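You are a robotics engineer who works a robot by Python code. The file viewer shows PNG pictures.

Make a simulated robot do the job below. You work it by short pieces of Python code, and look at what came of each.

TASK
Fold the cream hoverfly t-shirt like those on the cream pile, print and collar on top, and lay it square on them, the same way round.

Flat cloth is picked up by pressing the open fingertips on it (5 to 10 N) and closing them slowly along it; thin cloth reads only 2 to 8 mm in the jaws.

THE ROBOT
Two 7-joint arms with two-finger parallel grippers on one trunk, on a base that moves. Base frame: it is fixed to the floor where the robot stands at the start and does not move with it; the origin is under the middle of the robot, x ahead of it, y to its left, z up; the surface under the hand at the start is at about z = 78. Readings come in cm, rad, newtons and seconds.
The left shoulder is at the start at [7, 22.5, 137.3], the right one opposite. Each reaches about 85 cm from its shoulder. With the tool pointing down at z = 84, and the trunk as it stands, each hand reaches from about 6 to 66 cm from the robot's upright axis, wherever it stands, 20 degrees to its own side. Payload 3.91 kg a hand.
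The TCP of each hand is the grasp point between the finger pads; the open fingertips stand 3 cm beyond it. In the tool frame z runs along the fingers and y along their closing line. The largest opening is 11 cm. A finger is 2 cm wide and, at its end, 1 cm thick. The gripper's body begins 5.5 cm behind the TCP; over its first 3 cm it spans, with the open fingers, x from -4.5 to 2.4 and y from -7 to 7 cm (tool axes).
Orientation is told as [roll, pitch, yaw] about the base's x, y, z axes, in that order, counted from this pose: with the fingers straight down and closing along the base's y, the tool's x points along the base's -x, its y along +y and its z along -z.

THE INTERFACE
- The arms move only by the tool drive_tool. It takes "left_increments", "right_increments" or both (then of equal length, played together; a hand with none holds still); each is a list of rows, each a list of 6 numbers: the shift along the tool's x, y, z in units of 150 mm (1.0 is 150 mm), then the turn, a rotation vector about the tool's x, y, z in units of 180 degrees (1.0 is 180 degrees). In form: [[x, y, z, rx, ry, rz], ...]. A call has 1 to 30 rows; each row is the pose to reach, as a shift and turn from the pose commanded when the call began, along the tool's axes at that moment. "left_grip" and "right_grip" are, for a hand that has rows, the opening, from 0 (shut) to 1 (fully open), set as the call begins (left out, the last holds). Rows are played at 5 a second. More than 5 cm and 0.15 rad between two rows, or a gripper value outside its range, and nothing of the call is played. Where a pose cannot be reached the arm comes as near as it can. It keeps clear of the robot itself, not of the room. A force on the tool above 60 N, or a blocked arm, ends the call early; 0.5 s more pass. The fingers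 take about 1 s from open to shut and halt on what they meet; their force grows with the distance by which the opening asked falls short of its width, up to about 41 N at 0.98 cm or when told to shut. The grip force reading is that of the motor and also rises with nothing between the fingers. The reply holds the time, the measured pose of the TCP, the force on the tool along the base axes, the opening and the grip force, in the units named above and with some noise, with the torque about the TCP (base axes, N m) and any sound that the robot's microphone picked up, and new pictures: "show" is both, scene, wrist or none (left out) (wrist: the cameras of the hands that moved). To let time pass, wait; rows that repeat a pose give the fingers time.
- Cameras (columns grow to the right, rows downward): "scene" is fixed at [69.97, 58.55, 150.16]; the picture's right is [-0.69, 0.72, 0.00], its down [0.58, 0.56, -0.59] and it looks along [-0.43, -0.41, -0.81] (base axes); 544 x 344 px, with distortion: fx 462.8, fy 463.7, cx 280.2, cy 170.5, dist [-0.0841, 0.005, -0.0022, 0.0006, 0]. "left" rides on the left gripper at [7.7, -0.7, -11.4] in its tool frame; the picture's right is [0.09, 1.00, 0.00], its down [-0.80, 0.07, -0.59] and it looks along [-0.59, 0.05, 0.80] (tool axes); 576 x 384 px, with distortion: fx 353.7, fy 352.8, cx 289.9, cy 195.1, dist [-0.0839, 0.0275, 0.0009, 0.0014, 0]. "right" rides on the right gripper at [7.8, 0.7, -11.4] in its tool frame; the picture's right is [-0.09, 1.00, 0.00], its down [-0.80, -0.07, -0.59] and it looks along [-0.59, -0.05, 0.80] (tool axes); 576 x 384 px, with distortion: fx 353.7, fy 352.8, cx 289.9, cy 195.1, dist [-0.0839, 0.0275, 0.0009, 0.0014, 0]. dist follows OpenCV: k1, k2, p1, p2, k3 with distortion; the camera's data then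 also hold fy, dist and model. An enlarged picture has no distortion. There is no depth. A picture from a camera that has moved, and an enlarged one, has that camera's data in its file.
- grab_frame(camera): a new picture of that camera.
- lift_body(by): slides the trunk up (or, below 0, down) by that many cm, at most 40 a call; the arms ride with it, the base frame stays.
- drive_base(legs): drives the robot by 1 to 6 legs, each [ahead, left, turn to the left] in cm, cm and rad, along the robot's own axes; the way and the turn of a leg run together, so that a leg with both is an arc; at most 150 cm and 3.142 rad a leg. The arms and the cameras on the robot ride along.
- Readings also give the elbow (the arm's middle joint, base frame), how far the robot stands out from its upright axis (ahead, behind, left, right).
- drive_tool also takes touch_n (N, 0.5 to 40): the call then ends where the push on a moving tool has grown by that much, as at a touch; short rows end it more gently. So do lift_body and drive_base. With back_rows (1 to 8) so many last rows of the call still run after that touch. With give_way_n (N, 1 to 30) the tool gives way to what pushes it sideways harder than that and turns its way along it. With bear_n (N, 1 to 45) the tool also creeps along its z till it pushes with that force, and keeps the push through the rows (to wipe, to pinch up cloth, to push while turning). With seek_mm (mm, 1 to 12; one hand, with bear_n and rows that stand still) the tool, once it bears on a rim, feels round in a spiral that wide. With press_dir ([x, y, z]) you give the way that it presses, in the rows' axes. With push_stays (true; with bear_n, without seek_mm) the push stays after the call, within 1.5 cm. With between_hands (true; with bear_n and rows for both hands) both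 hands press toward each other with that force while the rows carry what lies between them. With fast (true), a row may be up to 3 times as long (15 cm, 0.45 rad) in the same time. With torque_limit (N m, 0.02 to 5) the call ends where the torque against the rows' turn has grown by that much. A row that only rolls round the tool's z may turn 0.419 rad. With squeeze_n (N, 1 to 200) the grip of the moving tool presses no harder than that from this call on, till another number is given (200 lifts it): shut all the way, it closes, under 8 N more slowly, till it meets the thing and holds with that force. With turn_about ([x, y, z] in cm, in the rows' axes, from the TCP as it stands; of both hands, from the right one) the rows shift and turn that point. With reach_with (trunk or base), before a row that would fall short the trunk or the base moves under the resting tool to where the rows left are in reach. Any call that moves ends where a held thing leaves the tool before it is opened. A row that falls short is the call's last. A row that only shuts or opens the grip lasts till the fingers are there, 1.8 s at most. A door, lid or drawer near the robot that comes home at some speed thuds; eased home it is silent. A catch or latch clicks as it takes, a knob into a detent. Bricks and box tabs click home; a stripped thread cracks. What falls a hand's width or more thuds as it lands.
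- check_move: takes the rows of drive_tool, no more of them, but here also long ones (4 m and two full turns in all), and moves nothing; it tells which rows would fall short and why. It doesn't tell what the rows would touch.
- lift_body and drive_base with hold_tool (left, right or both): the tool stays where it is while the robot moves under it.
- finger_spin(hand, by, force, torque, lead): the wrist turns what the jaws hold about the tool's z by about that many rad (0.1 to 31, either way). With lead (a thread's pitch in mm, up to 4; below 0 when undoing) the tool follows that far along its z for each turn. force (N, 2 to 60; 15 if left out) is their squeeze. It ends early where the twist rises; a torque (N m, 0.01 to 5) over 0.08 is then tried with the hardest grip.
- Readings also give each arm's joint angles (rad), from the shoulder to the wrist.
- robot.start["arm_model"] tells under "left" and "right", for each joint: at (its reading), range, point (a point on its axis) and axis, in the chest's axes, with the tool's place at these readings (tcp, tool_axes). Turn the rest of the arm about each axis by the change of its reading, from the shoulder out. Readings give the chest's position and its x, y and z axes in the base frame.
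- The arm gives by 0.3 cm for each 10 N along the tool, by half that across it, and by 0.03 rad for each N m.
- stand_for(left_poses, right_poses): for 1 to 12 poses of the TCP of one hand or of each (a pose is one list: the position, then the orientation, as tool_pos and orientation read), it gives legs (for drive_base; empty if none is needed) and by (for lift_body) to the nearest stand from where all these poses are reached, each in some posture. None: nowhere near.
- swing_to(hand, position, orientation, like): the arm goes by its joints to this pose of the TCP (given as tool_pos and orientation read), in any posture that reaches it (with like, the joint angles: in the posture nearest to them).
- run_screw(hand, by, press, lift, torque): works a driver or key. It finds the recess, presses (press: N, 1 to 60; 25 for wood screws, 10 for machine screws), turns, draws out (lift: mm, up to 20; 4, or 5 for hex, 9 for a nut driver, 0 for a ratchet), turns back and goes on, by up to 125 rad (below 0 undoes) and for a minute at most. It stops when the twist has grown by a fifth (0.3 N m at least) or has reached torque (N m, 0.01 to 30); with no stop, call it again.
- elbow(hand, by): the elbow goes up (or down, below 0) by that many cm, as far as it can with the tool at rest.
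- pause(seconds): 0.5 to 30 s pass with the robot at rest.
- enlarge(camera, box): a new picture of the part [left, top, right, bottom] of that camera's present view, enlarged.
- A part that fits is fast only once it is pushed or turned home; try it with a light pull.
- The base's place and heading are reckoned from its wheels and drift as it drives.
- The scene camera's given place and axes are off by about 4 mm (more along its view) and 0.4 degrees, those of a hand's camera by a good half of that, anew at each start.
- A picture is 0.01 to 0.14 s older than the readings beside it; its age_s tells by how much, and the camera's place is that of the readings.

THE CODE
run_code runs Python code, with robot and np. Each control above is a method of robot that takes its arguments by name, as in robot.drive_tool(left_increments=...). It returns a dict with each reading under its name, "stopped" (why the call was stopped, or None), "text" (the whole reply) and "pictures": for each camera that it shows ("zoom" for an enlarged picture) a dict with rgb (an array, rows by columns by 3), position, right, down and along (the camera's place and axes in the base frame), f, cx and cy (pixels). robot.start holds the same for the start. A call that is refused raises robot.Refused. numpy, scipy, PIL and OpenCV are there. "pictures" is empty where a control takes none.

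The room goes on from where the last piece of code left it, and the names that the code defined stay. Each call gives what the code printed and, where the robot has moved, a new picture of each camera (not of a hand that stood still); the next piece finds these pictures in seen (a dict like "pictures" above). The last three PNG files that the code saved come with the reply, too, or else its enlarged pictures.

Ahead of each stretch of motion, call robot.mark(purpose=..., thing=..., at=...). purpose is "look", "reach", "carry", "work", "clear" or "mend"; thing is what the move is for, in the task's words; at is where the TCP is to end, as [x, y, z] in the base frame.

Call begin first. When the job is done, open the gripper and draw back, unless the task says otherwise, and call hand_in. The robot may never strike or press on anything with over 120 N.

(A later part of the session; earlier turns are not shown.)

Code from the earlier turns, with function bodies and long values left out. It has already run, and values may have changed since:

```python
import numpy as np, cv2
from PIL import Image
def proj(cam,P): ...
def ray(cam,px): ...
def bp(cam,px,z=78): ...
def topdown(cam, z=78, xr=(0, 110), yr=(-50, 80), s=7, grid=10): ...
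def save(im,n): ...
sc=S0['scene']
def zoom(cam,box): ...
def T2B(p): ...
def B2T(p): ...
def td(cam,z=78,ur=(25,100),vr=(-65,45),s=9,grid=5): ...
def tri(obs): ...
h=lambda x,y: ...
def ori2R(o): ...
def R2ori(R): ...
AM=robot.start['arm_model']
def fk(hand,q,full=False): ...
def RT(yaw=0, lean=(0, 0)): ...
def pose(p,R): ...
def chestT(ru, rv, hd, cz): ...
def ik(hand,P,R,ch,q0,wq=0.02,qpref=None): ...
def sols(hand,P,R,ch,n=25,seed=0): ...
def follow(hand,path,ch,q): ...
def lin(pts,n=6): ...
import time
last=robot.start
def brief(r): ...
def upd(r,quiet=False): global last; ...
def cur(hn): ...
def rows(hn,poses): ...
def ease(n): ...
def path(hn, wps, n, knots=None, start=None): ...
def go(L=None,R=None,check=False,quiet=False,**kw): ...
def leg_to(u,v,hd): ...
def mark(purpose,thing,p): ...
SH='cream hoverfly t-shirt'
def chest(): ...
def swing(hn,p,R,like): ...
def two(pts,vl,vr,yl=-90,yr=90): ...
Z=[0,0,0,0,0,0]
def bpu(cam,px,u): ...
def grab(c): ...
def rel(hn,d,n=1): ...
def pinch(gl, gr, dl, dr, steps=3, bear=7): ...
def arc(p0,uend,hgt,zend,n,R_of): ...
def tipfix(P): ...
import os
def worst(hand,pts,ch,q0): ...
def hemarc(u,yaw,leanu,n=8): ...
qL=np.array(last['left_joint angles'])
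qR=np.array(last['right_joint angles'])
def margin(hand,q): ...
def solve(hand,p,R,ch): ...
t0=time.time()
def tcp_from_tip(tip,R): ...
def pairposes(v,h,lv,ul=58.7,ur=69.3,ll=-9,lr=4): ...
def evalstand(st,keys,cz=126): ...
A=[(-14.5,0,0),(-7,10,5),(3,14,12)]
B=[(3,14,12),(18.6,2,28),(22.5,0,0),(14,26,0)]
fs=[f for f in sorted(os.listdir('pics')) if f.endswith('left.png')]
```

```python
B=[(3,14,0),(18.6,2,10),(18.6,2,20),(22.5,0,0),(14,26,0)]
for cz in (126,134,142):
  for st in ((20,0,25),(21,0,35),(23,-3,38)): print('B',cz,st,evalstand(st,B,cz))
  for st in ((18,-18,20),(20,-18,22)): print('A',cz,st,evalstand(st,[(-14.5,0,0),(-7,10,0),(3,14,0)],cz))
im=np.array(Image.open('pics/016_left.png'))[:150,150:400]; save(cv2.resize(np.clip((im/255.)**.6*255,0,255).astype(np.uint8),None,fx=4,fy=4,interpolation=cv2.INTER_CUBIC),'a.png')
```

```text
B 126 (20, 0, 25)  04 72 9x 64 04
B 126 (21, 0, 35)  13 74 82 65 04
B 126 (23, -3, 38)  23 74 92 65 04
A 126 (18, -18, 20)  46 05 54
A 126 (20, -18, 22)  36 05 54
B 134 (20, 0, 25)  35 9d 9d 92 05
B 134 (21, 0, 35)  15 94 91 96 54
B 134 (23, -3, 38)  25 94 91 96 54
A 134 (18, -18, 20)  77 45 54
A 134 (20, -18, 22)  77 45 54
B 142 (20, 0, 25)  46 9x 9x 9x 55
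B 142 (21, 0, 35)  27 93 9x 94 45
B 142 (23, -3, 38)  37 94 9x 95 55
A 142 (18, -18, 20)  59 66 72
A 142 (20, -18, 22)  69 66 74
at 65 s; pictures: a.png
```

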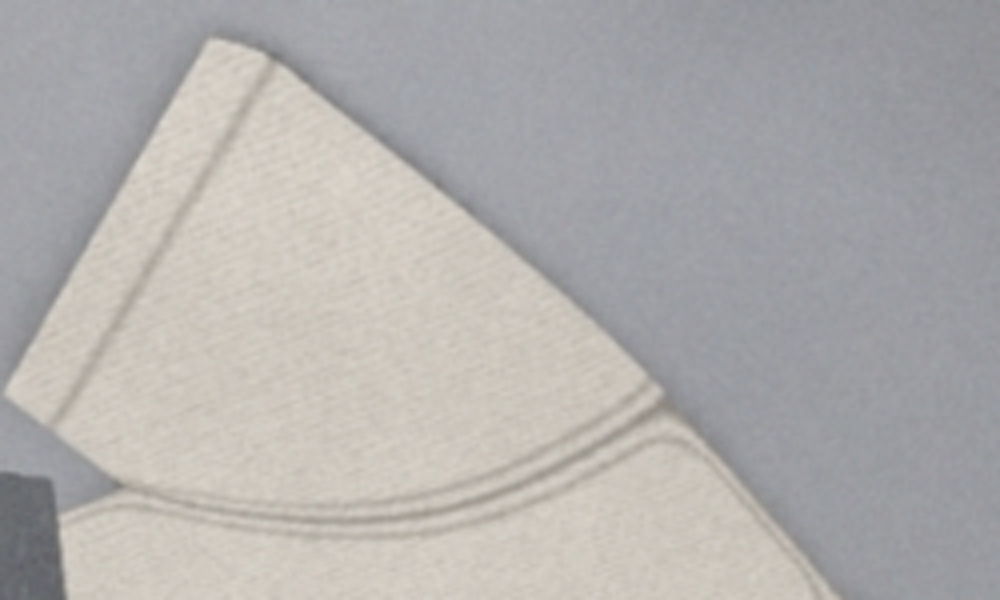

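```python
import json
im=np.array(Image.open('pics/025_left.png'))[:150,150:400]; save(cv2.resize(np.clip((im/255.)**.6*255,0,255).astype(np.uint8),None,fx=4,fy=4,interpolation=cv2.INTER_CUBIC),'a.png')
j=json.load(open('pics/025_left.json')); print(j)
```

```text
{'position': [23.25, 39.19, 113.7], 'right': [-0.0876, 0.9961, 0.0008], 'down': [0.8013, 0.07, 0.5941], 'along': [0.5918, 0.0526, -0.8044], 'f': 353.7, 'cx': 289.9, 'cy': 195.1, 'fy': 352.8, 'dist': [-0.0839, 0.0275, 0.0009, 0.0014, 0], 'model': 'radial', 'age_s': 0.023}
at 65 s; pictures: a.png
```

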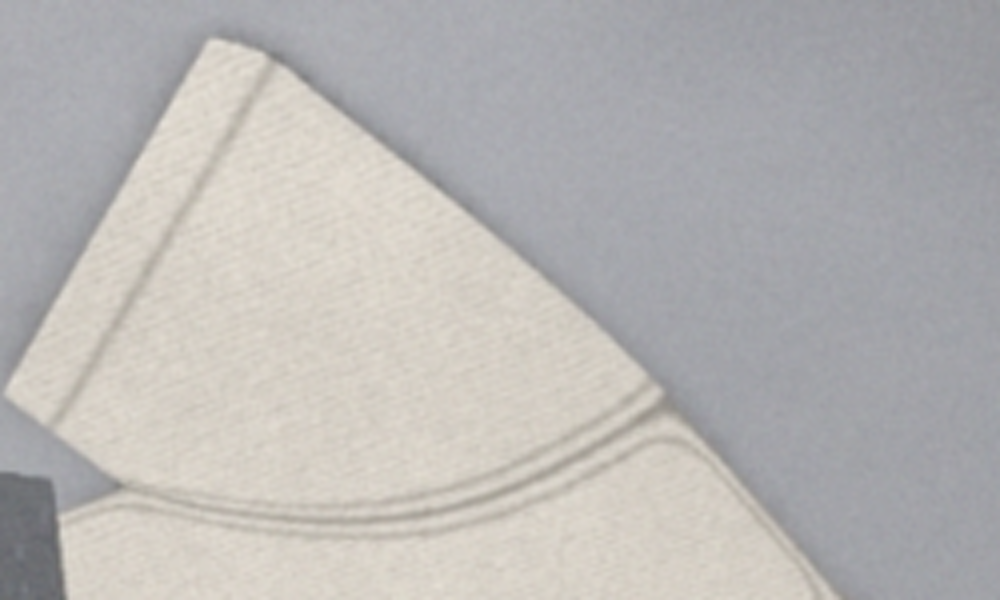

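```python
def loadcam(n):
    j=json.load(open(f'pics/{n}.json')); c={k:(np.array(v) if isinstance(v,list) else v) for k,v in j.items()}; c['rgb']=np.array(Image.open(f'pics/{n}.png').convert('RGB')); return c
for f in fs[:6]:
    c=loadcam(f[:-4]); print(f,B2T(c['position']).round(1))
c=[loadcam(f[:-4]) for f in fs]; c=[x for x in c if abs(B2T(x['position'])[1]-41.5)<2][0]
im=c['rgb'][:150,150:400]; save(cv2.resize(np.clip((im/255.)**.6*255,0,255).astype(np.uint8),None,fx=4,fy=4,interpolation=cv2.INTER_CUBIC),'a.png')
for z in (0,20,40): print(z,B2T(bp(c,[(240,2),(222,25),(272,3)],z)).round(1).tolist())
```

```text
000_left.png [ 37.7  25.6 113.7]
001_left.png [ 37.7  25.6 113.7]
016_left.png [ 37.7  25.6 113.7]
025_left.png [ 37.7  25.6 113.7]
027_left.png [ 27.3  41.4 113.8]
029_left.png [ 27.3  41.4 113.8]
0 [[43.0, 28.5, 0.0], [49.8, 23.3, 0.0], [42.3, 37.8, 0.0]]
20 [[40.2, 30.8, 20.0], [45.8, 26.5, 20.0], [39.7, 38.4, 20.0]]
40 [[37.5, 33.1, 40.0], [41.9, 29.7, 40.0], [37.1, 39.1, 40.0]]
at 65 s; pictures: a.png
```

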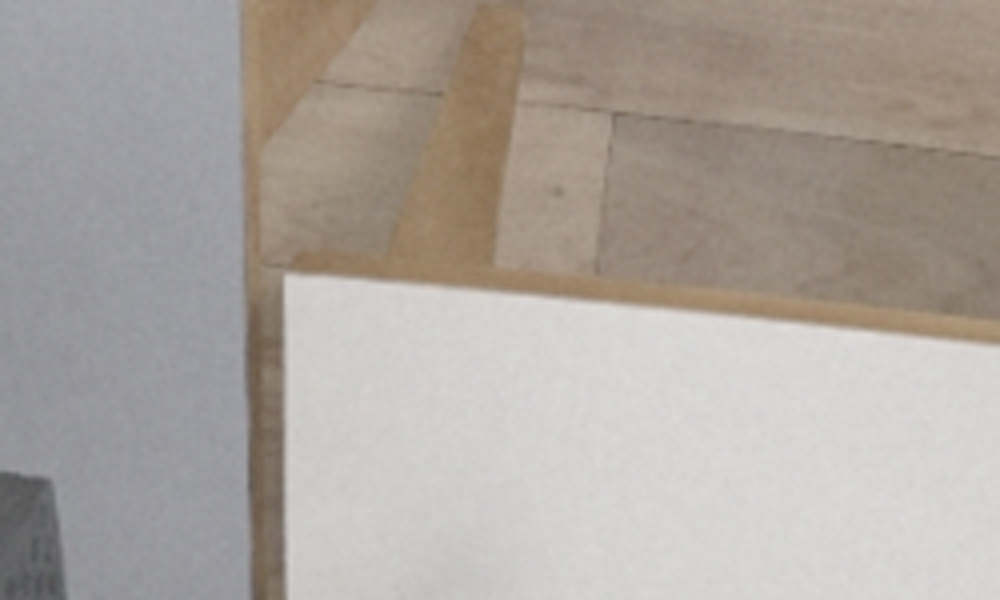

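```python
mark('reach',SH,[64,-14.5,81.5])
upd(robot.lift_body(by=9),quiet=True)
upd(robot.drive_base(legs=[leg_to(19,-18,21)]))
l,r_=pairposes(-14.5,9,0)
PL=path('left',[l],16); PR=path('right',[r_],16)
go(PL,PR,check=True)
```

```text
t=69.0 stopped=None
 left: T[74.17, 14.27, 97.91] ori[0.14, -0.0, -0.79] F[0.2, 0.4, 0.3] gap 3.25 gf 0.0 q[1.65, 0.2, -2.15, 1.03, -1.0, 0.23, 0.91] el[44.0, 19.0, 135.0]
 right: T[78.64, -16.07, 97.94] ori[0.01, -0.0, 2.35] F[0.6, -0.7, 0.2] gap 3.33 gf 0.1 q[1.66, 0.45, -2.08, 1.27, -1.14, 0.22, 0.86] el[63.0, -38.0, 136.0]
 base T[18.7, -18.6] hd 20.5 chest z 134.28
every row is in reach
at 69 s; pictures: scene, right, left
```

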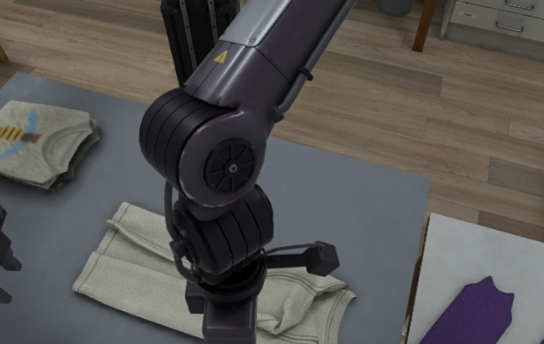

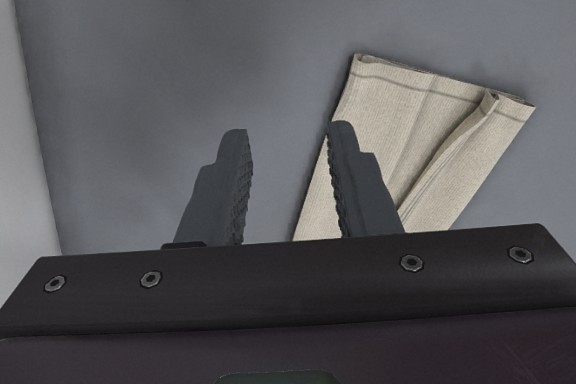

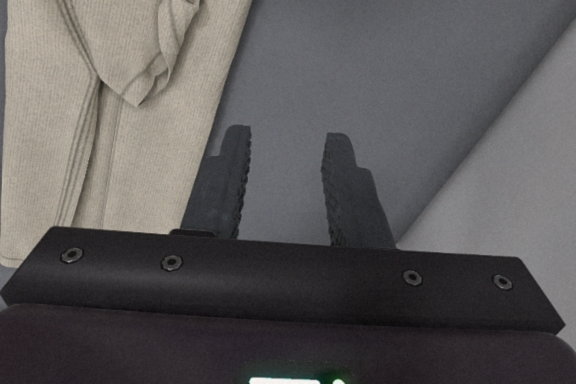

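```python
print(B2T(bp(seen['left'],[(400,243),(570,25)],78)).round(1))
mark('reach',SH,[64,-14.5,81.5])
go(PL,PR,left_grip=0.455,right_grip=0.455)
gl,gr,gs=grab('left'),grab('right'),grab('scene')
save(np.hstack([td(gl,78.7,ur=(50,78),vr=(-22,0),s=22,grid=2),td(gr,78.7,ur=(50,78),vr=(-22,0),s=22,grid=2)]),'a.png')
save(td(gs,78.8,ur=(48,78),vr=(-25,32),s=18),'b.png')
```

```text
[[101.1  -1.8  78. ]
 [100.6  28.   78. ]]
t=73.3 stopped=None
 left: T[58.26, -14.53, 90.32] ori[-0.0, -0.16, 0.44] F[0.3, -0.8, 0.6] gap 4.97 gf 0.1 q[1.26, -0.04, -1.83, 1.45, -1.21, -0.43, 2.68] el[45.0, 12.0, 125.0]
 right: T[69.55, -14.48, 90.35] ori[0.0, -0.07, -2.7] F[0.8, -0.2, 0.9] gap 5.0 gf 0.0 q[1.61, 0.38, -2.24, 1.46, -0.92, 0.16, -0.12] el[63.0, -36.0, 134.0]
 base T[18.7, -18.6] hd 20.5 chest z 134.32
at 73 s; pictures: scene, right, left, a.png, b.png
```

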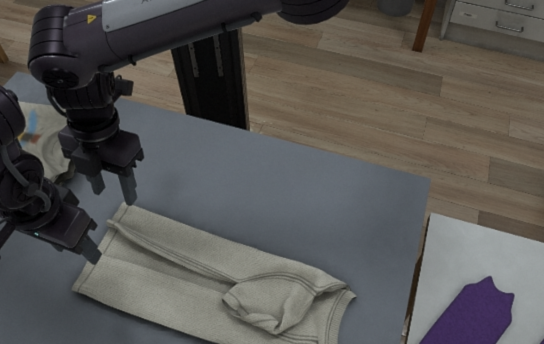

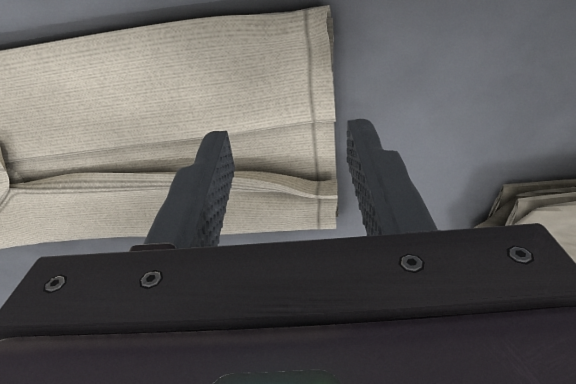

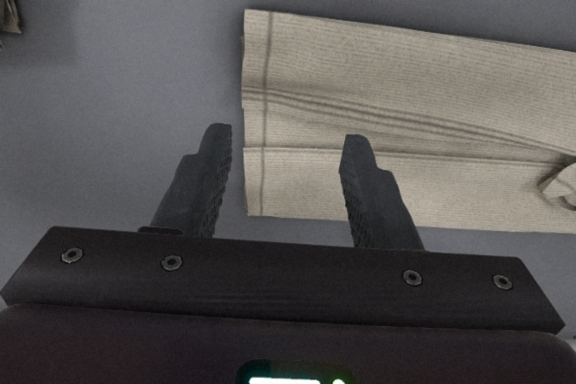

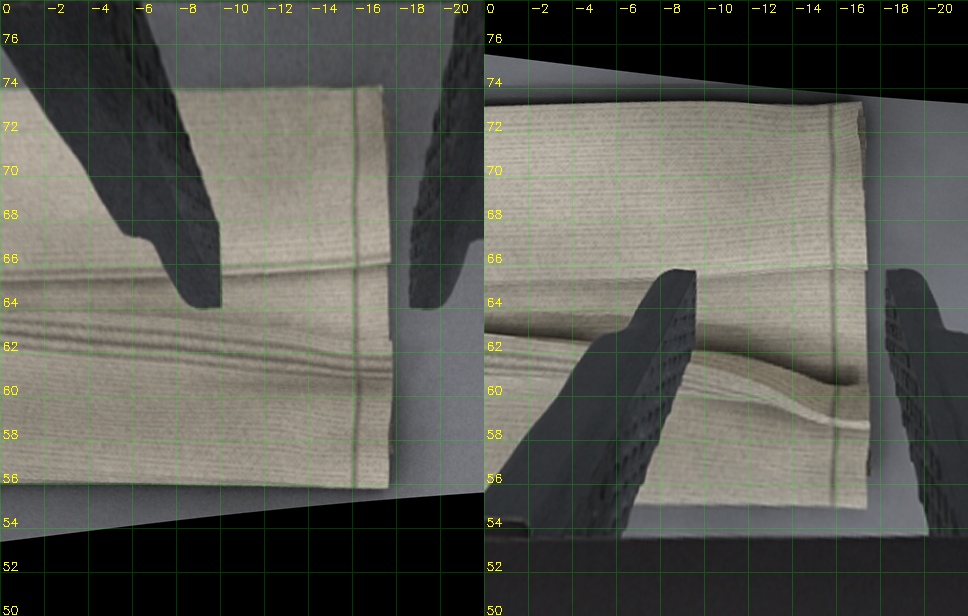

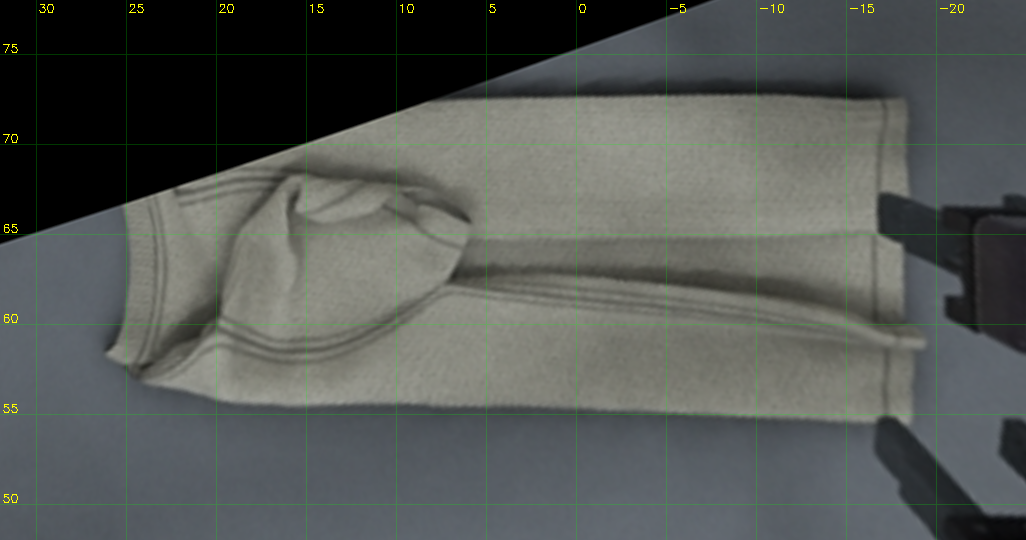

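```python
UL,UR=58.4,69.8
l,r_=pairposes(-14.5,0.55,0,UL,UR,-7,3)
PL=path('left',[l],7); PR=path('right',[r_],7)
r=go(PL,PR,check=True)
if 'every row is in reach' in r['text']:
    mark('reach',SH,l[0]); go(PL,PR,quiet=True)
    r=upd(robot.drive_tool(left_increments=[Z]*6,right_increments=[Z]*6,bear_n=7.5))
```

```text
every row is in reach
t=76.7 stopped=None
 left: T[58.07, -14.48, 81.52] ori[-0.0, -0.12, 0.44] F[0.5, -0.2, 7.3] gap 4.97 gf 0.0 q[1.12, -0.12, -1.96, 1.19, -1.02, -0.4, 2.51] el[44.0, 9.0, 121.0]
 right: T[69.89, -14.47, 81.47] ori[-0.0, -0.05, -2.7] F[-0.7, -2.3, 7.6] gap 5.0 gf 0.3 q[1.36, 0.3, -2.22, 1.18, -0.85, 0.11, -0.24] el[62.0, -34.0, 127.0]
 base T[18.7, -18.6] hd 20.5 chest z 134.31
at 77 s; pictures: scene, right, left
```

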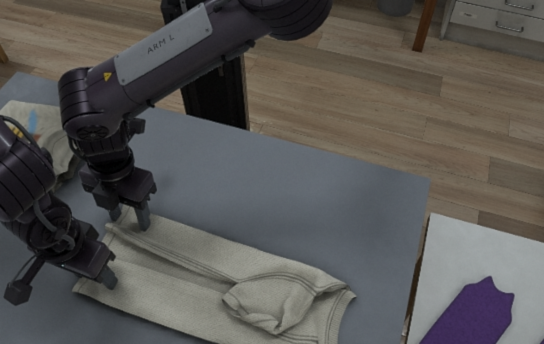

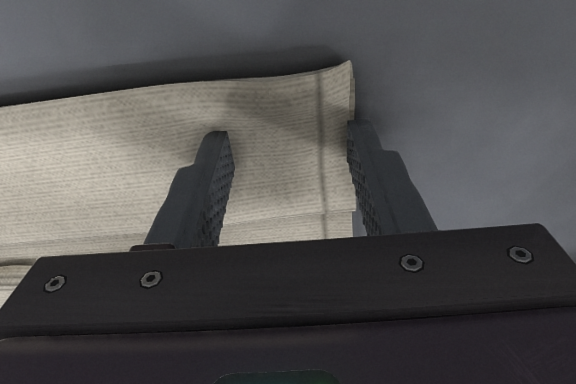

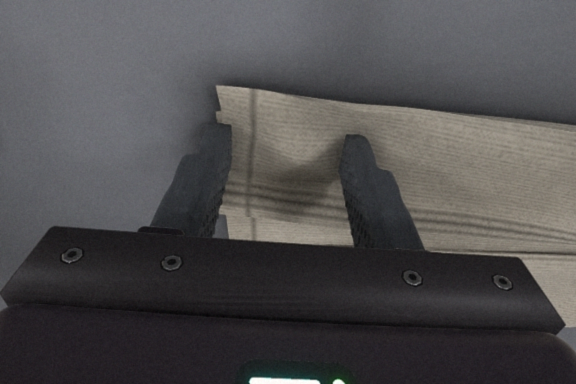

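```python
pinch(0.06,0.06,[0,2.0,0],[0,2.0,0],steps=4,bear=7.5)
a=zoom('right',[190,40,400,180]); b=zoom('left',[190,40,400,180])
save(np.hstack([a['rgb'],b['rgb']]),'a.png')
```

```text
77.8 3.74 3.74 [1.3, -0.5, 7.2] [0.7, -2.3, 6.2] None
78.8 2.76 2.76 [3.2, -1.8, 6.7] [0.8, -3.4, 8.0] None
79.8 1.78 1.82 [2.0, -1.8, 6.6] [0.6, -2.9, 8.0] None
t=81.0 stopped=None
 left: T[58.14, -12.52, 81.52] ori[-0.01, -0.12, 0.44] F[0.7, -2.3, 8.3] gap 0.7 gf 33.6 q[1.13, -0.06, -1.96, 1.23, -1.0, -0.39, 2.48] el[44.0, 11.0, 121.0]
 right: T[69.89, -12.4, 81.47] ori[-0.0, -0.05, -2.7] F[-0.1, -2.8, 8.0] gap 0.59 gf 30.8 q[1.35, 0.24, -2.21, 1.12, -0.86, 0.12, -0.23] el[62.0, -33.0, 127.0]
 base T[18.7, -18.6] hd 20.5 chest z 134.31
at 81 s; pictures: scene, right, left, a.png
```

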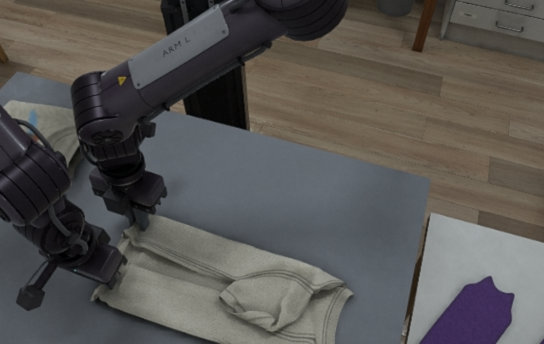

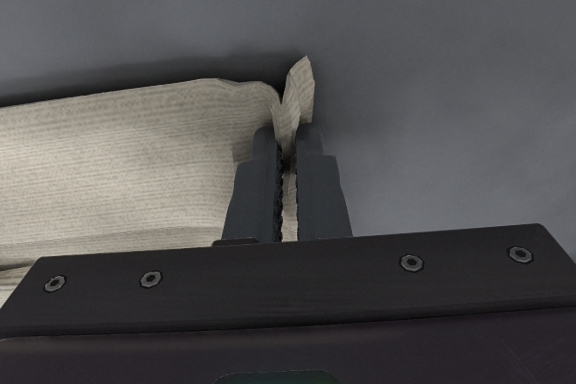

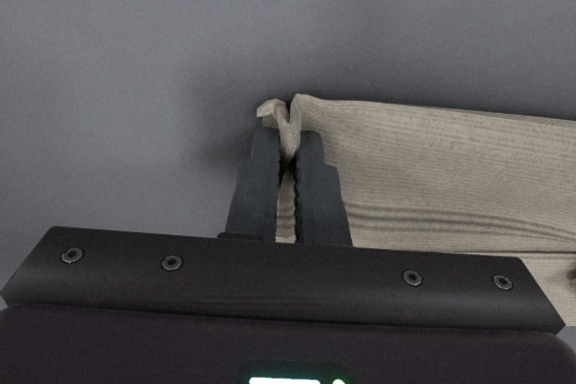

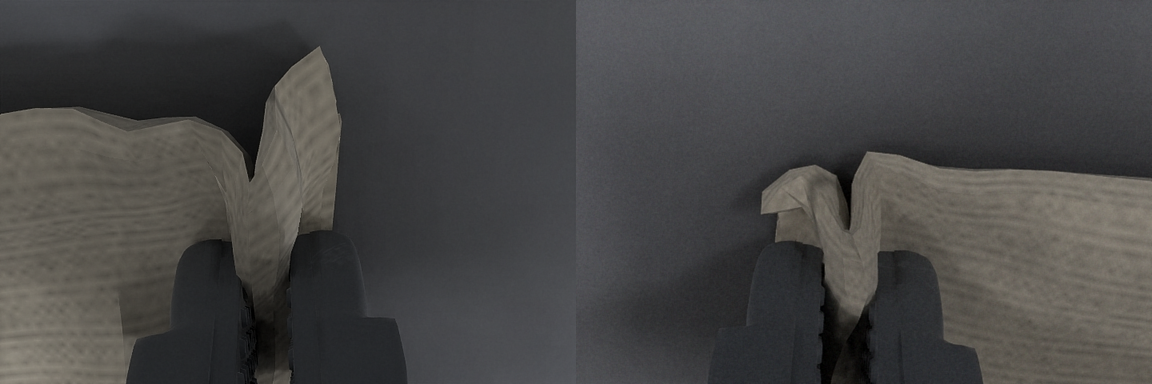

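```python
def halfarc(a0,a1,n,v0=-12.45,v1=18.3,H=12.5,h0=0.2,h1=1.8,lv=lambda f:0,ul=UL,ur=UR,ll=-7,lr=3):
    PL,PR=[],[]
    for s in ease(n):
        f=a0+(a1-a0)*s; a=np.pi*f
        v=(v0+v1)/2-(v1-v0)/2*np.cos(a); h=h0+(h1-h0)*f+H*np.sin(a)
        l,r_=pairposes(v,h,lv(f),ul,ur,ll,lr); PL.append(l); PR.append(r_)
    return PL,PR
PL,PR=halfarc(0,0.47,13)
r=go(PL,PR,check=True)
if 'every row is in reach' in r['text']:
    mark('work',SH,PL[-1][0]); go(PL,PR)
```

```text
every row is in reach
t=84.8 stopped=None
 left: T[57.99, 1.49, 94.42] ori[0.01, -0.12, 0.44] F[2.2, -1.8, -0.5] gap 0.7 gf 33.6 q[1.4, 0.42, -1.81, 1.73, -1.22, -0.31, 2.5] el[40.0, 24.0, 129.0]
 right: T[69.93, 1.51, 94.26] ori[0.0, -0.06, -2.7] F[0.3, -0.8, 0.4] gap 0.59 gf 30.2 q[1.52, -0.08, -2.08, 0.91, -1.14, 0.31, -0.16] el[60.0, -23.0, 132.0]
 base T[18.7, -18.6] hd 20.5 chest z 134.32
at 85 s; pictures: scene, right, left
```

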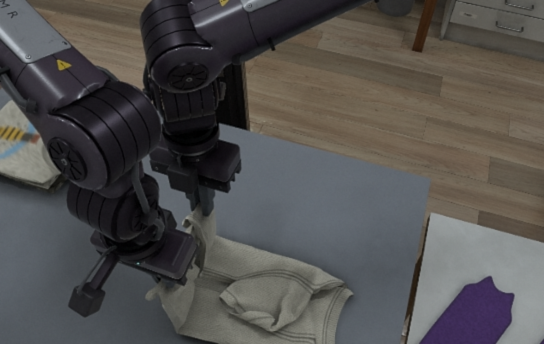

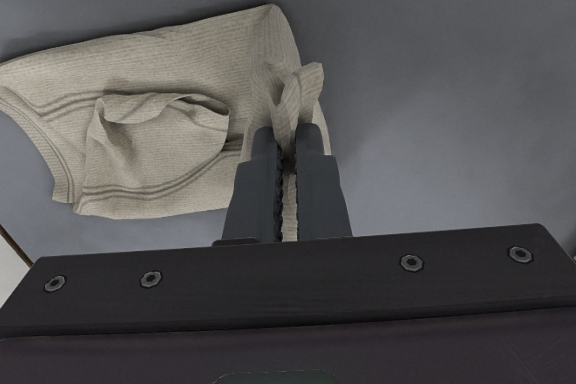

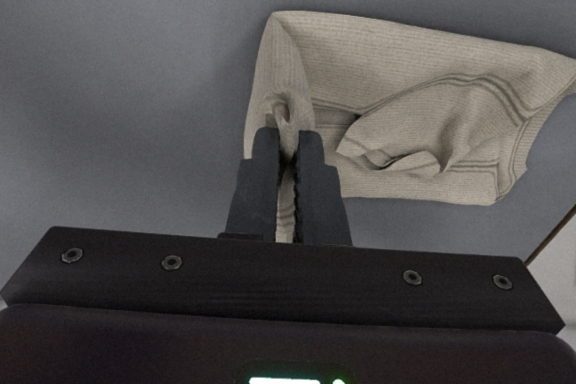

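```python
mark('work',SH,[64,18.3,83])
r=upd(robot.drive_base(legs=[leg_to(21,-2.5,35)],hold_tool='both'))
gl,gr,gs=grab('left'),grab('right'),grab('scene')
save(np.hstack([td(gl,78.8,ur=(50,78),vr=(0,30),s=17,grid=2),td(gr,78.8,ur=(50,78),vr=(0,30),s=17,grid=2)]),'a.png')
```

```text
t=88.8 stopped=None
 left: T[58.08, 1.43, 94.45] ori[0.01, -0.12, 0.44] F[2.0, -0.0, -0.5] gap 0.7 gf 33.7 q[1.32, -0.31, -1.81, 1.37, -1.31, -0.32, 2.64] el[42.0, 26.0, 127.0]
 right: T[70.07, 1.37, 94.26] ori[0.0, -0.06, -2.7] F[0.4, -0.1, 0.8] gap 0.59 gf 30.5 q[1.66, 0.89, -2.15, 1.84, -1.06, -0.02, -0.05] el[69.0, -24.0, 135.0]
 base T[21.5, -2.6] hd 35.2 chest z 134.32
at 89 s; pictures: scene, a.png
```

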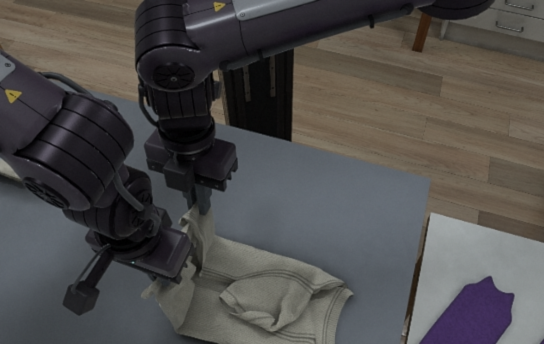

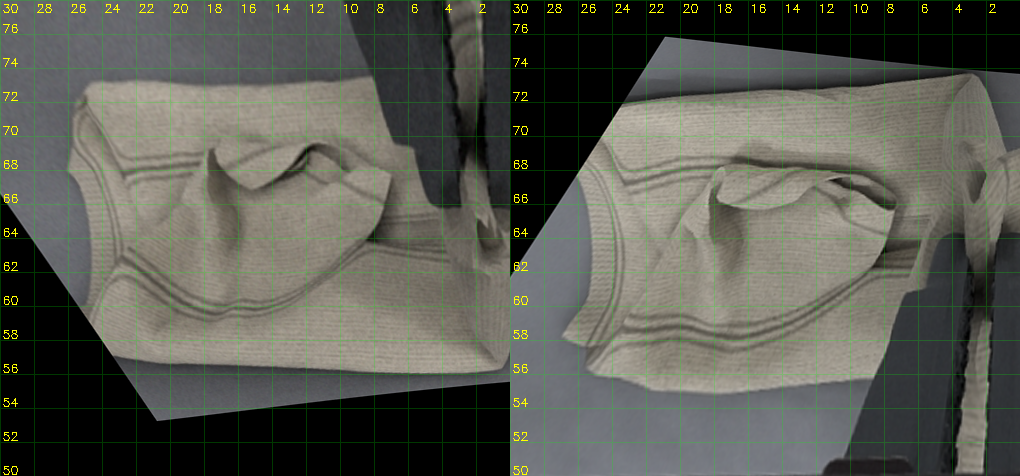

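```python
for lean in (24,20,15,10):
    PL,PR=halfarc(0.47,1,13,v1=18.8,h1=1.9,lv=lambda f:lean*max(0,(f-0.47)/0.53))
    r=go(PL,PR,check=True)
    if 'every row is in reach' in r['text']: break
print(lean)
# the release that follows: forward and up
def relpath(lean):
    ks=[(20.0,1.9,lean*.75),(22.3,2.1,lean*.4),(24.3,2.9,0),(24.3,6,0)]
    return [pairposes(*k,UL,UR,-7,3) for k in ks]
rp=relpath(lean)
r=go(PL+[x[0] for x in rp],PR+[x[1] for x in rp],check=True)
```

```text
right hand would fall short: row 11, 12, 13 (row 11: joint 3 at its end (1 is at the shoulder); short by 1.0 cm and 0.017 rad; the last pose is in reach with the trunk moved by -15.0 cm; with reach_with the robot looks for a place from which the rows are in reach)
right hand would fall short: row 12, 13 (row 12: joint 3 at its end (1 is at the shoulder); short by 0.7 cm and 0.017 rad; the last pose is in reach with the trunk moved by -15.0 cm; with reach_with the robot looks for a place from which the rows are in reach)
every row is in reach
15
every row is in reach
at 89 s; pictures: scene
```

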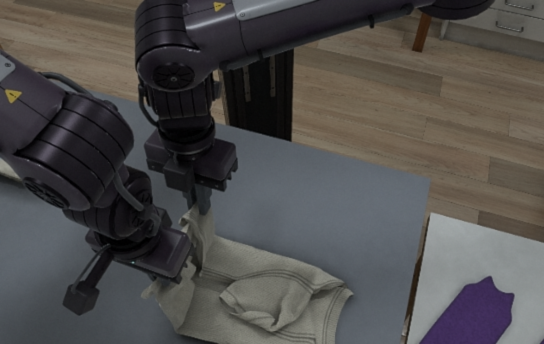

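```python
mark('work',SH,PL[-1][0]); go(PL,PR)
```

```text
t=92.7 stopped=None
 left: T[57.97, 19.72, 83.12] ori[-0.26, -0.13, 0.46] F[1.5, -0.3, 0.2] gap 0.7 gf 32.9 q[1.18, 0.24, -1.9, 1.33, -0.83, -0.1, 2.0] el[33.0, 40.0, 122.0]
 right: T[69.91, 19.75, 83.13] ori[0.26, -0.05, -2.71] F[1.6, -0.1, 1.2] gap 0.59 gf 29.6 q[1.24, -0.18, -2.3, 0.48, -1.21, 0.4, -0.16] el[58.0, 4.0, 124.0]
 base T[21.5, -2.6] hd 35.2 chest z 134.39
at 93 s; pictures: scene, right, left
```

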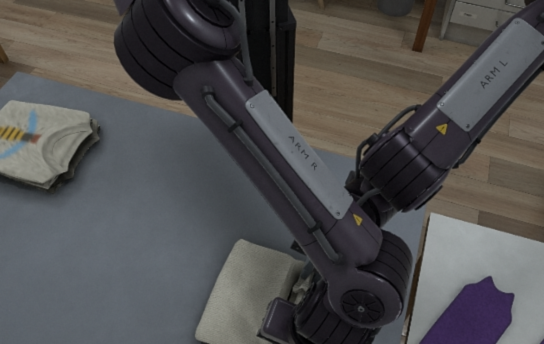

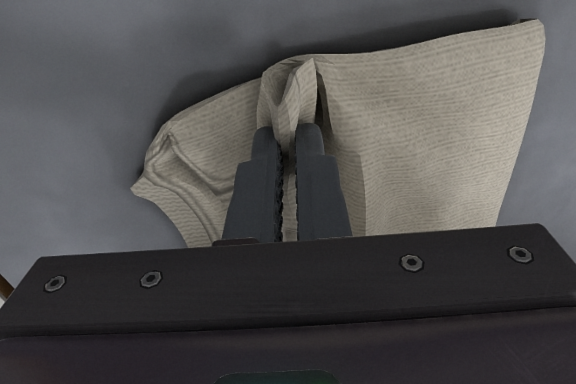

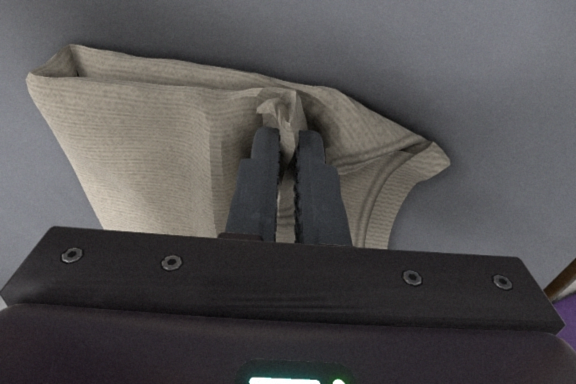

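```python
l,r_=pairposes(19.6,1.9,12,UL,UR,-7,3)
mark('work',SH,l[0])
go(path('left',[l],4),path('right',[r_],4),left_grip=0.55,right_grip=0.55)
```

```text
t=94.0 stopped=None
 left: T[58.03, 20.22, 83.02] ori[-0.21, -0.12, 0.45] F[1.2, -1.4, -0.9] gap 6.05 gf 0.0 q[1.18, 0.22, -1.91, 1.32, -0.86, -0.13, 2.01] el[34.0, 39.0, 123.0]
 right: T[69.92, 20.21, 83.16] ori[0.22, -0.06, -2.71] F[0.8, -0.7, 0.0] gap 6.05 gf 0.0 q[1.26, -0.12, -2.24, 0.56, -1.18, 0.35, -0.15] el[60.0, 3.0, 124.0]
 base T[21.5, -2.6] hd 35.2 chest z 134.39
at 94 s; pictures: scene, right, left
```

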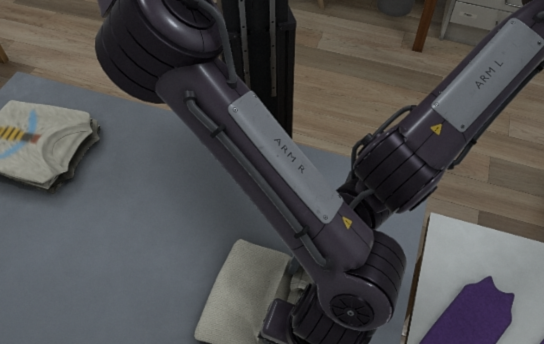

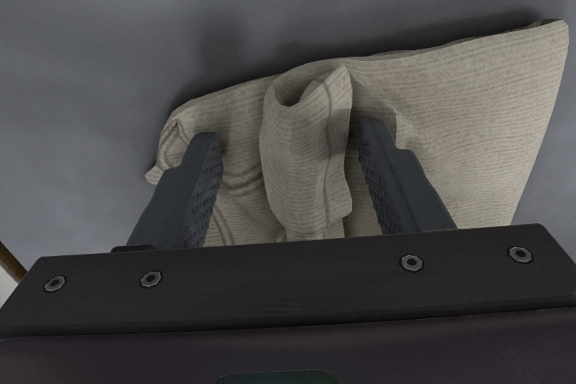

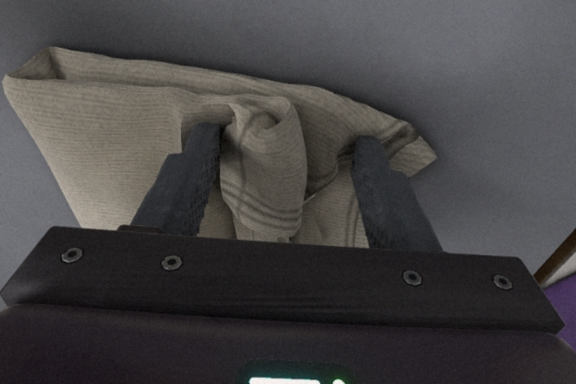

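```python
def rearpose(v,z,lv,half=3.0,ul=None,ur=None,ll=-7,lr=3):
    a=np.radians(lv)
    return pairposes(v+half*np.cos(a),z-78.3-half*np.sin(a),lv,ul or UL,ur or UR,ll,lr)
ks=[rearpose(17.6,80.3,2),rearpose(20.6,80.1,-8)]
PL=path('left',[k[0] for k in ks],8); PR=path('right',[k[1] for k in ks],8)
r=go(PL,PR,check=True)
if 'every row is in reach' in r['text']:
    mark('work',SH,PL[-1][0]); go(PL,PR)
```

```text
every row is in reach
t=96.7 stopped=None
 left: T[58.14, 23.08, 83.53] ori[0.14, -0.12, 0.43] F[0.5, -0.7, 1.2] gap 6.09 gf 0.7 q[1.23, 0.09, -1.97, 1.3, -1.04, -0.41, 2.17] el[36.0, 37.0, 124.0]
 right: T[69.93, 23.22, 83.42] ori[-0.14, -0.05, -2.7] F[0.9, 0.6, 0.9] gap 6.05 gf 0.5 q[1.3, 0.21, -2.03, 1.01, -0.85, 0.09, -0.08] el[66.0, -4.0, 125.0]
 base T[21.5, -2.6] hd 35.2 chest z 134.39
at 97 s; pictures: scene, right, left
```

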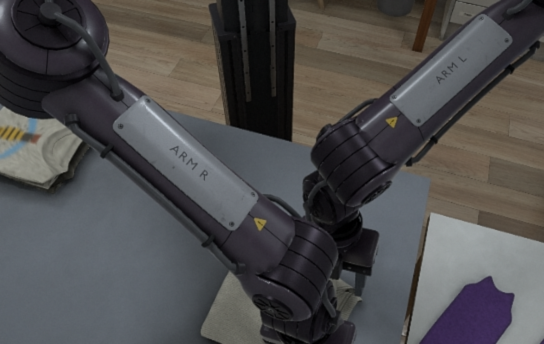

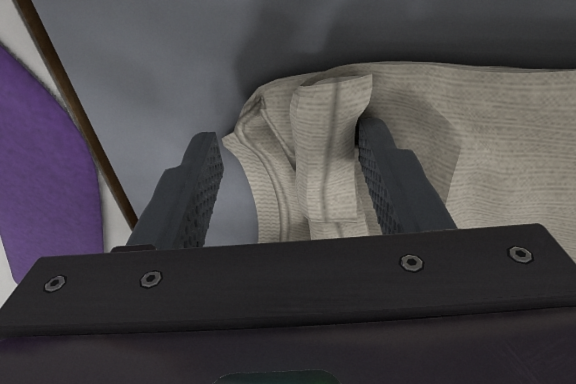

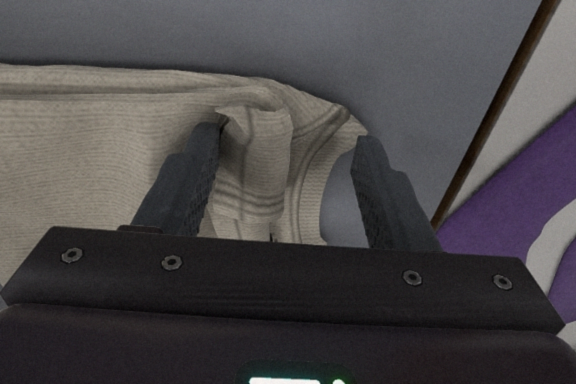

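```python
s0=loadcam(sorted(f for f in os.listdir('pics') if f.endswith('scene.png'))[-2][:-4])
fsn=sorted(f for f in os.listdir('pics') if f.endswith('scene.png')); print(fsn[-5:])
ims=[td(loadcam(f[:-4]),79.3,ur=(50,78),vr=(-2,30),s=11,grid=2) for f in fsn[-5:]]
save(np.hstack(ims[-4:-1]),'a.png')
a=zoom('right',[200,50,470,230]); b=zoom('left',[150,60,400,230])
save(cv2.resize(a['rgb'],None,fx=1.5,fy=1.5,interpolation=cv2.INTER_CUBIC),'b.png'); save(cv2.resize(b['rgb'],None,fx=1.5,fy=1.5,interpolation=cv2.INTER_CUBIC),'c.png')
print(B2T(bp(seen['scene'],[(200,332),(215,290)],79.3)).round(1),B2T(bp(sc,[(195,335),(212,290),(240,240)],79.3)).round(1))
```

```text
['117_scene.png', '122_scene.png', '124_scene.png', '126_scene.png', '129_scene.png']
[[71.8  4.9 79.3]
 [64.8  4.4 79.3]] [[72.5  4.3 79.3]
 [65.   3.9 79.3]
 [55.1  4.9 79.3]]
at 99 s; pictures: a.png, b.png, c.png
```

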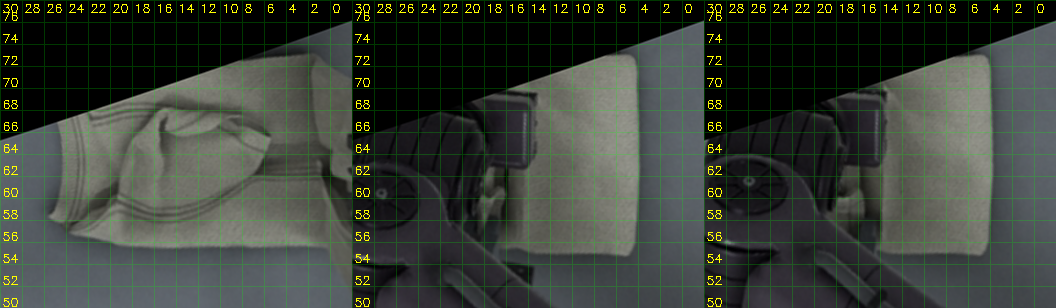

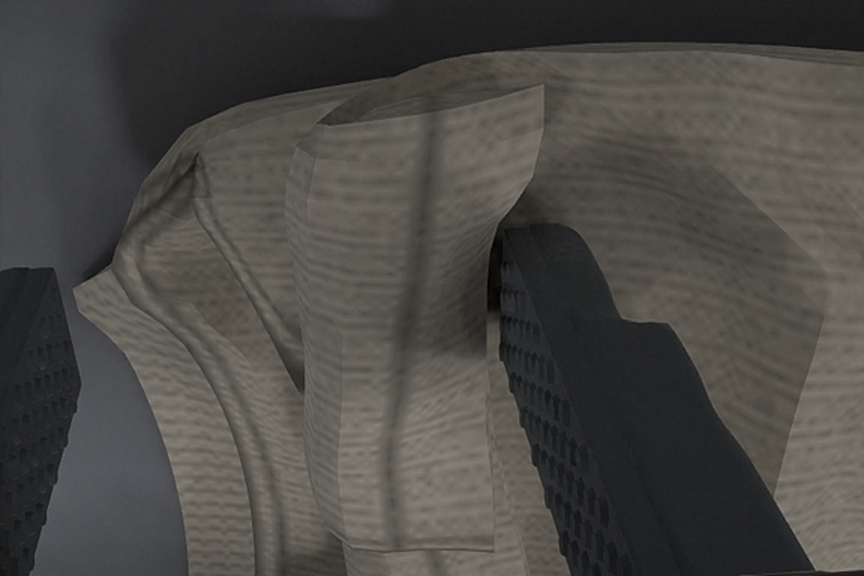

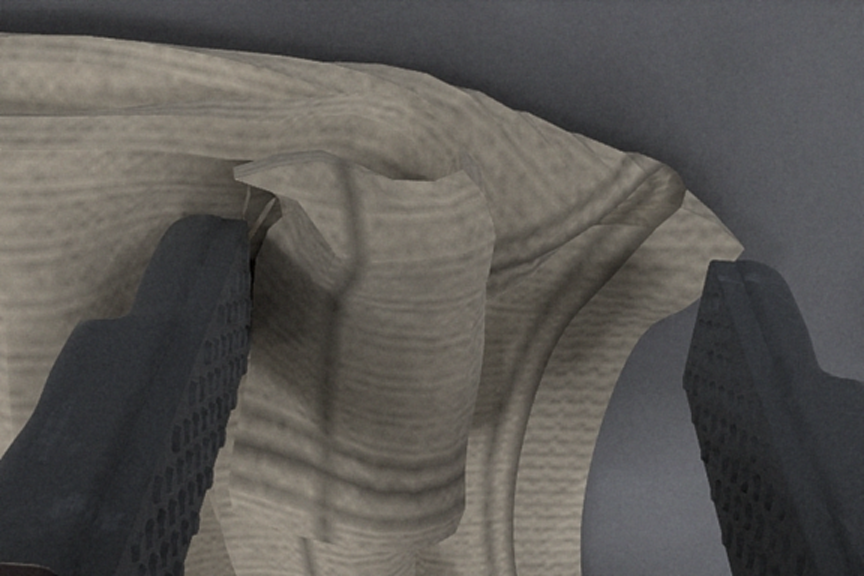

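```python
gl,gr=grab('left'),grab('right')
save(np.hstack([td(gl,78.6,ur=(52,76),vr=(14,30),s=30,grid=1),td(gr,78.6,ur=(52,76),vr=(14,30),s=30,grid=1)]),'a.png')
save(np.hstack([td(gl,80.5,ur=(52,76),vr=(14,30),s=30,grid=1),td(gr,80.5,ur=(52,76),vr=(14,30),s=30,grid=1)]),'b.png')
```

```text
at 99 s; pictures: a.png, b.png
```

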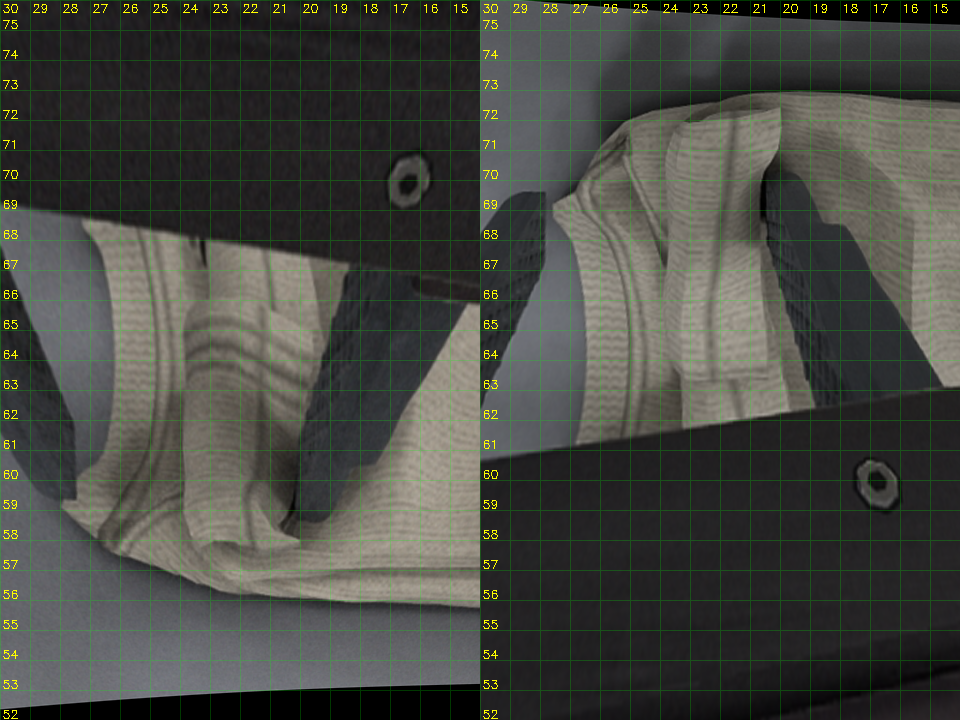

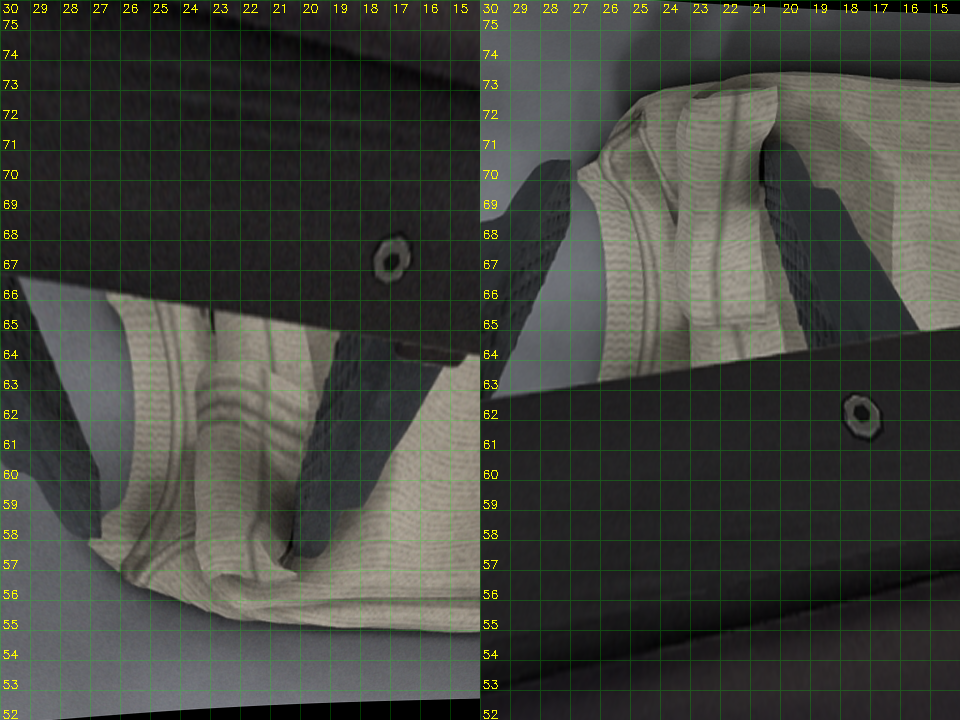

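```python
UL,UR=59.0,69.5
def evalk(st,cz,keys):
    ch=chestT(*st,cz); s=''
    for k in keys:
        l,r_=pairposes(*k,UL,UR,-7,3); ql,el=solve('left',*l,ch); qr,er=solve('right',*r_,ch)
        f=lambda h,q,e:('x' if e>0.1 else ('d' if q[5]<-1.0 else str(min(9,int(margin(h,q)*20)))))
        s+=' '+f('left',ql,el)+f('right',qr,er)
    return s
K=[(24.2,.5,10),(24.2,.5,15),(22,.5,20),(22,.5,25),(14,26,0)]
for st,cz in (((21.5,-2.6,35),134),((21.5,-2.6,35),126),((21.5,-2.6,35),120),((22,-1,48),134),((22,-1,48),128)):
    print(st,cz,evalk(st,cz,K))
for lean in (8,10,12):
    ks=[pairposes(24,3,0,UL,UR,-7,3),pairposes(24.2,1.3,lean,UL,UR,-7,3),pairposes(24.2,.4,lean,UL,UR,-7,3)]
    print(lean); go([k[0] for k in ks],[k[1] for k in ks],check=True)
```

```text
(21.5, -2.6, 35) 134  9d 9d 9x 9x 54
(21.5, -2.6, 35) 126  73 8x 8x 9x 04
(21.5, -2.6, 35) 120  72 72 80 8x 03
(22, -1, 48) 134  64 73 62 6x 22
(22, -1, 48) 128  74 73 82 81 32
8
every row is in reach
10
every row is in reach
12
every row is in reach
at 99 s; pictures: scene
```

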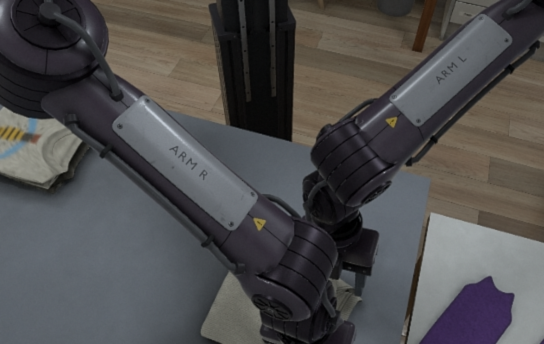

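```python
def pp2(vl,vr,h,lv): return pairposes(vl,h,lv,UL,UR,-6,3)[0],pairposes(vr,h,lv,UL,UR,-6,3)[1]
ks=[pp2(23.7,23.6,3.3,0),pp2(24.3,24.0,2.4,10),pp2(24.3,24.0,0.9,11)]
PL=path('left',[k[0] for k in ks],10); PR=path('right',[k[1] for k in ks],10)
ex=[pp2(23.2,22.9,.6,14),pp2(22,21.8,.6,17)]
r=go(PL+[k[0] for k in ex],PR+[k[1] for k in ex],check=True)
r=go(PL,PR,check=True)
if 'every row is in reach' in r['text']:
    mark('reach',SH,PL[-1][0]); go(PL,PR)
    a=zoom('right',[160,60,460,240]); b=zoom('left',[150,60,450,240])
    save(np.hstack([a['rgb'],b['rgb']]),'a.png')
```

```text
every row is in reach
every row is in reach
t=104.1 stopped=None
 left: T[58.63, 24.92, 82.17] ori[-0.19, -0.1, 0.45] F[1.7, -0.1, 0.9] gap 6.09 gf 0.1 q[1.19, 0.24, -1.91, 1.23, -0.87, -0.07, 1.92] el[33.0, 40.0, 123.0]
 right: T[69.7, 24.58, 82.17] ori[0.19, -0.05, -2.71] F[1.2, -0.8, 0.9] gap 6.05 gf 0.1 q[0.82, -0.14, -0.44, 0.41, -0.8, -1.33, -1.37] el[56.0, 0.0, 116.0]
 base T[21.5, -2.6] hd 35.2 chest z 134.31
at 104 s; pictures: scene, right, left, a.png
```

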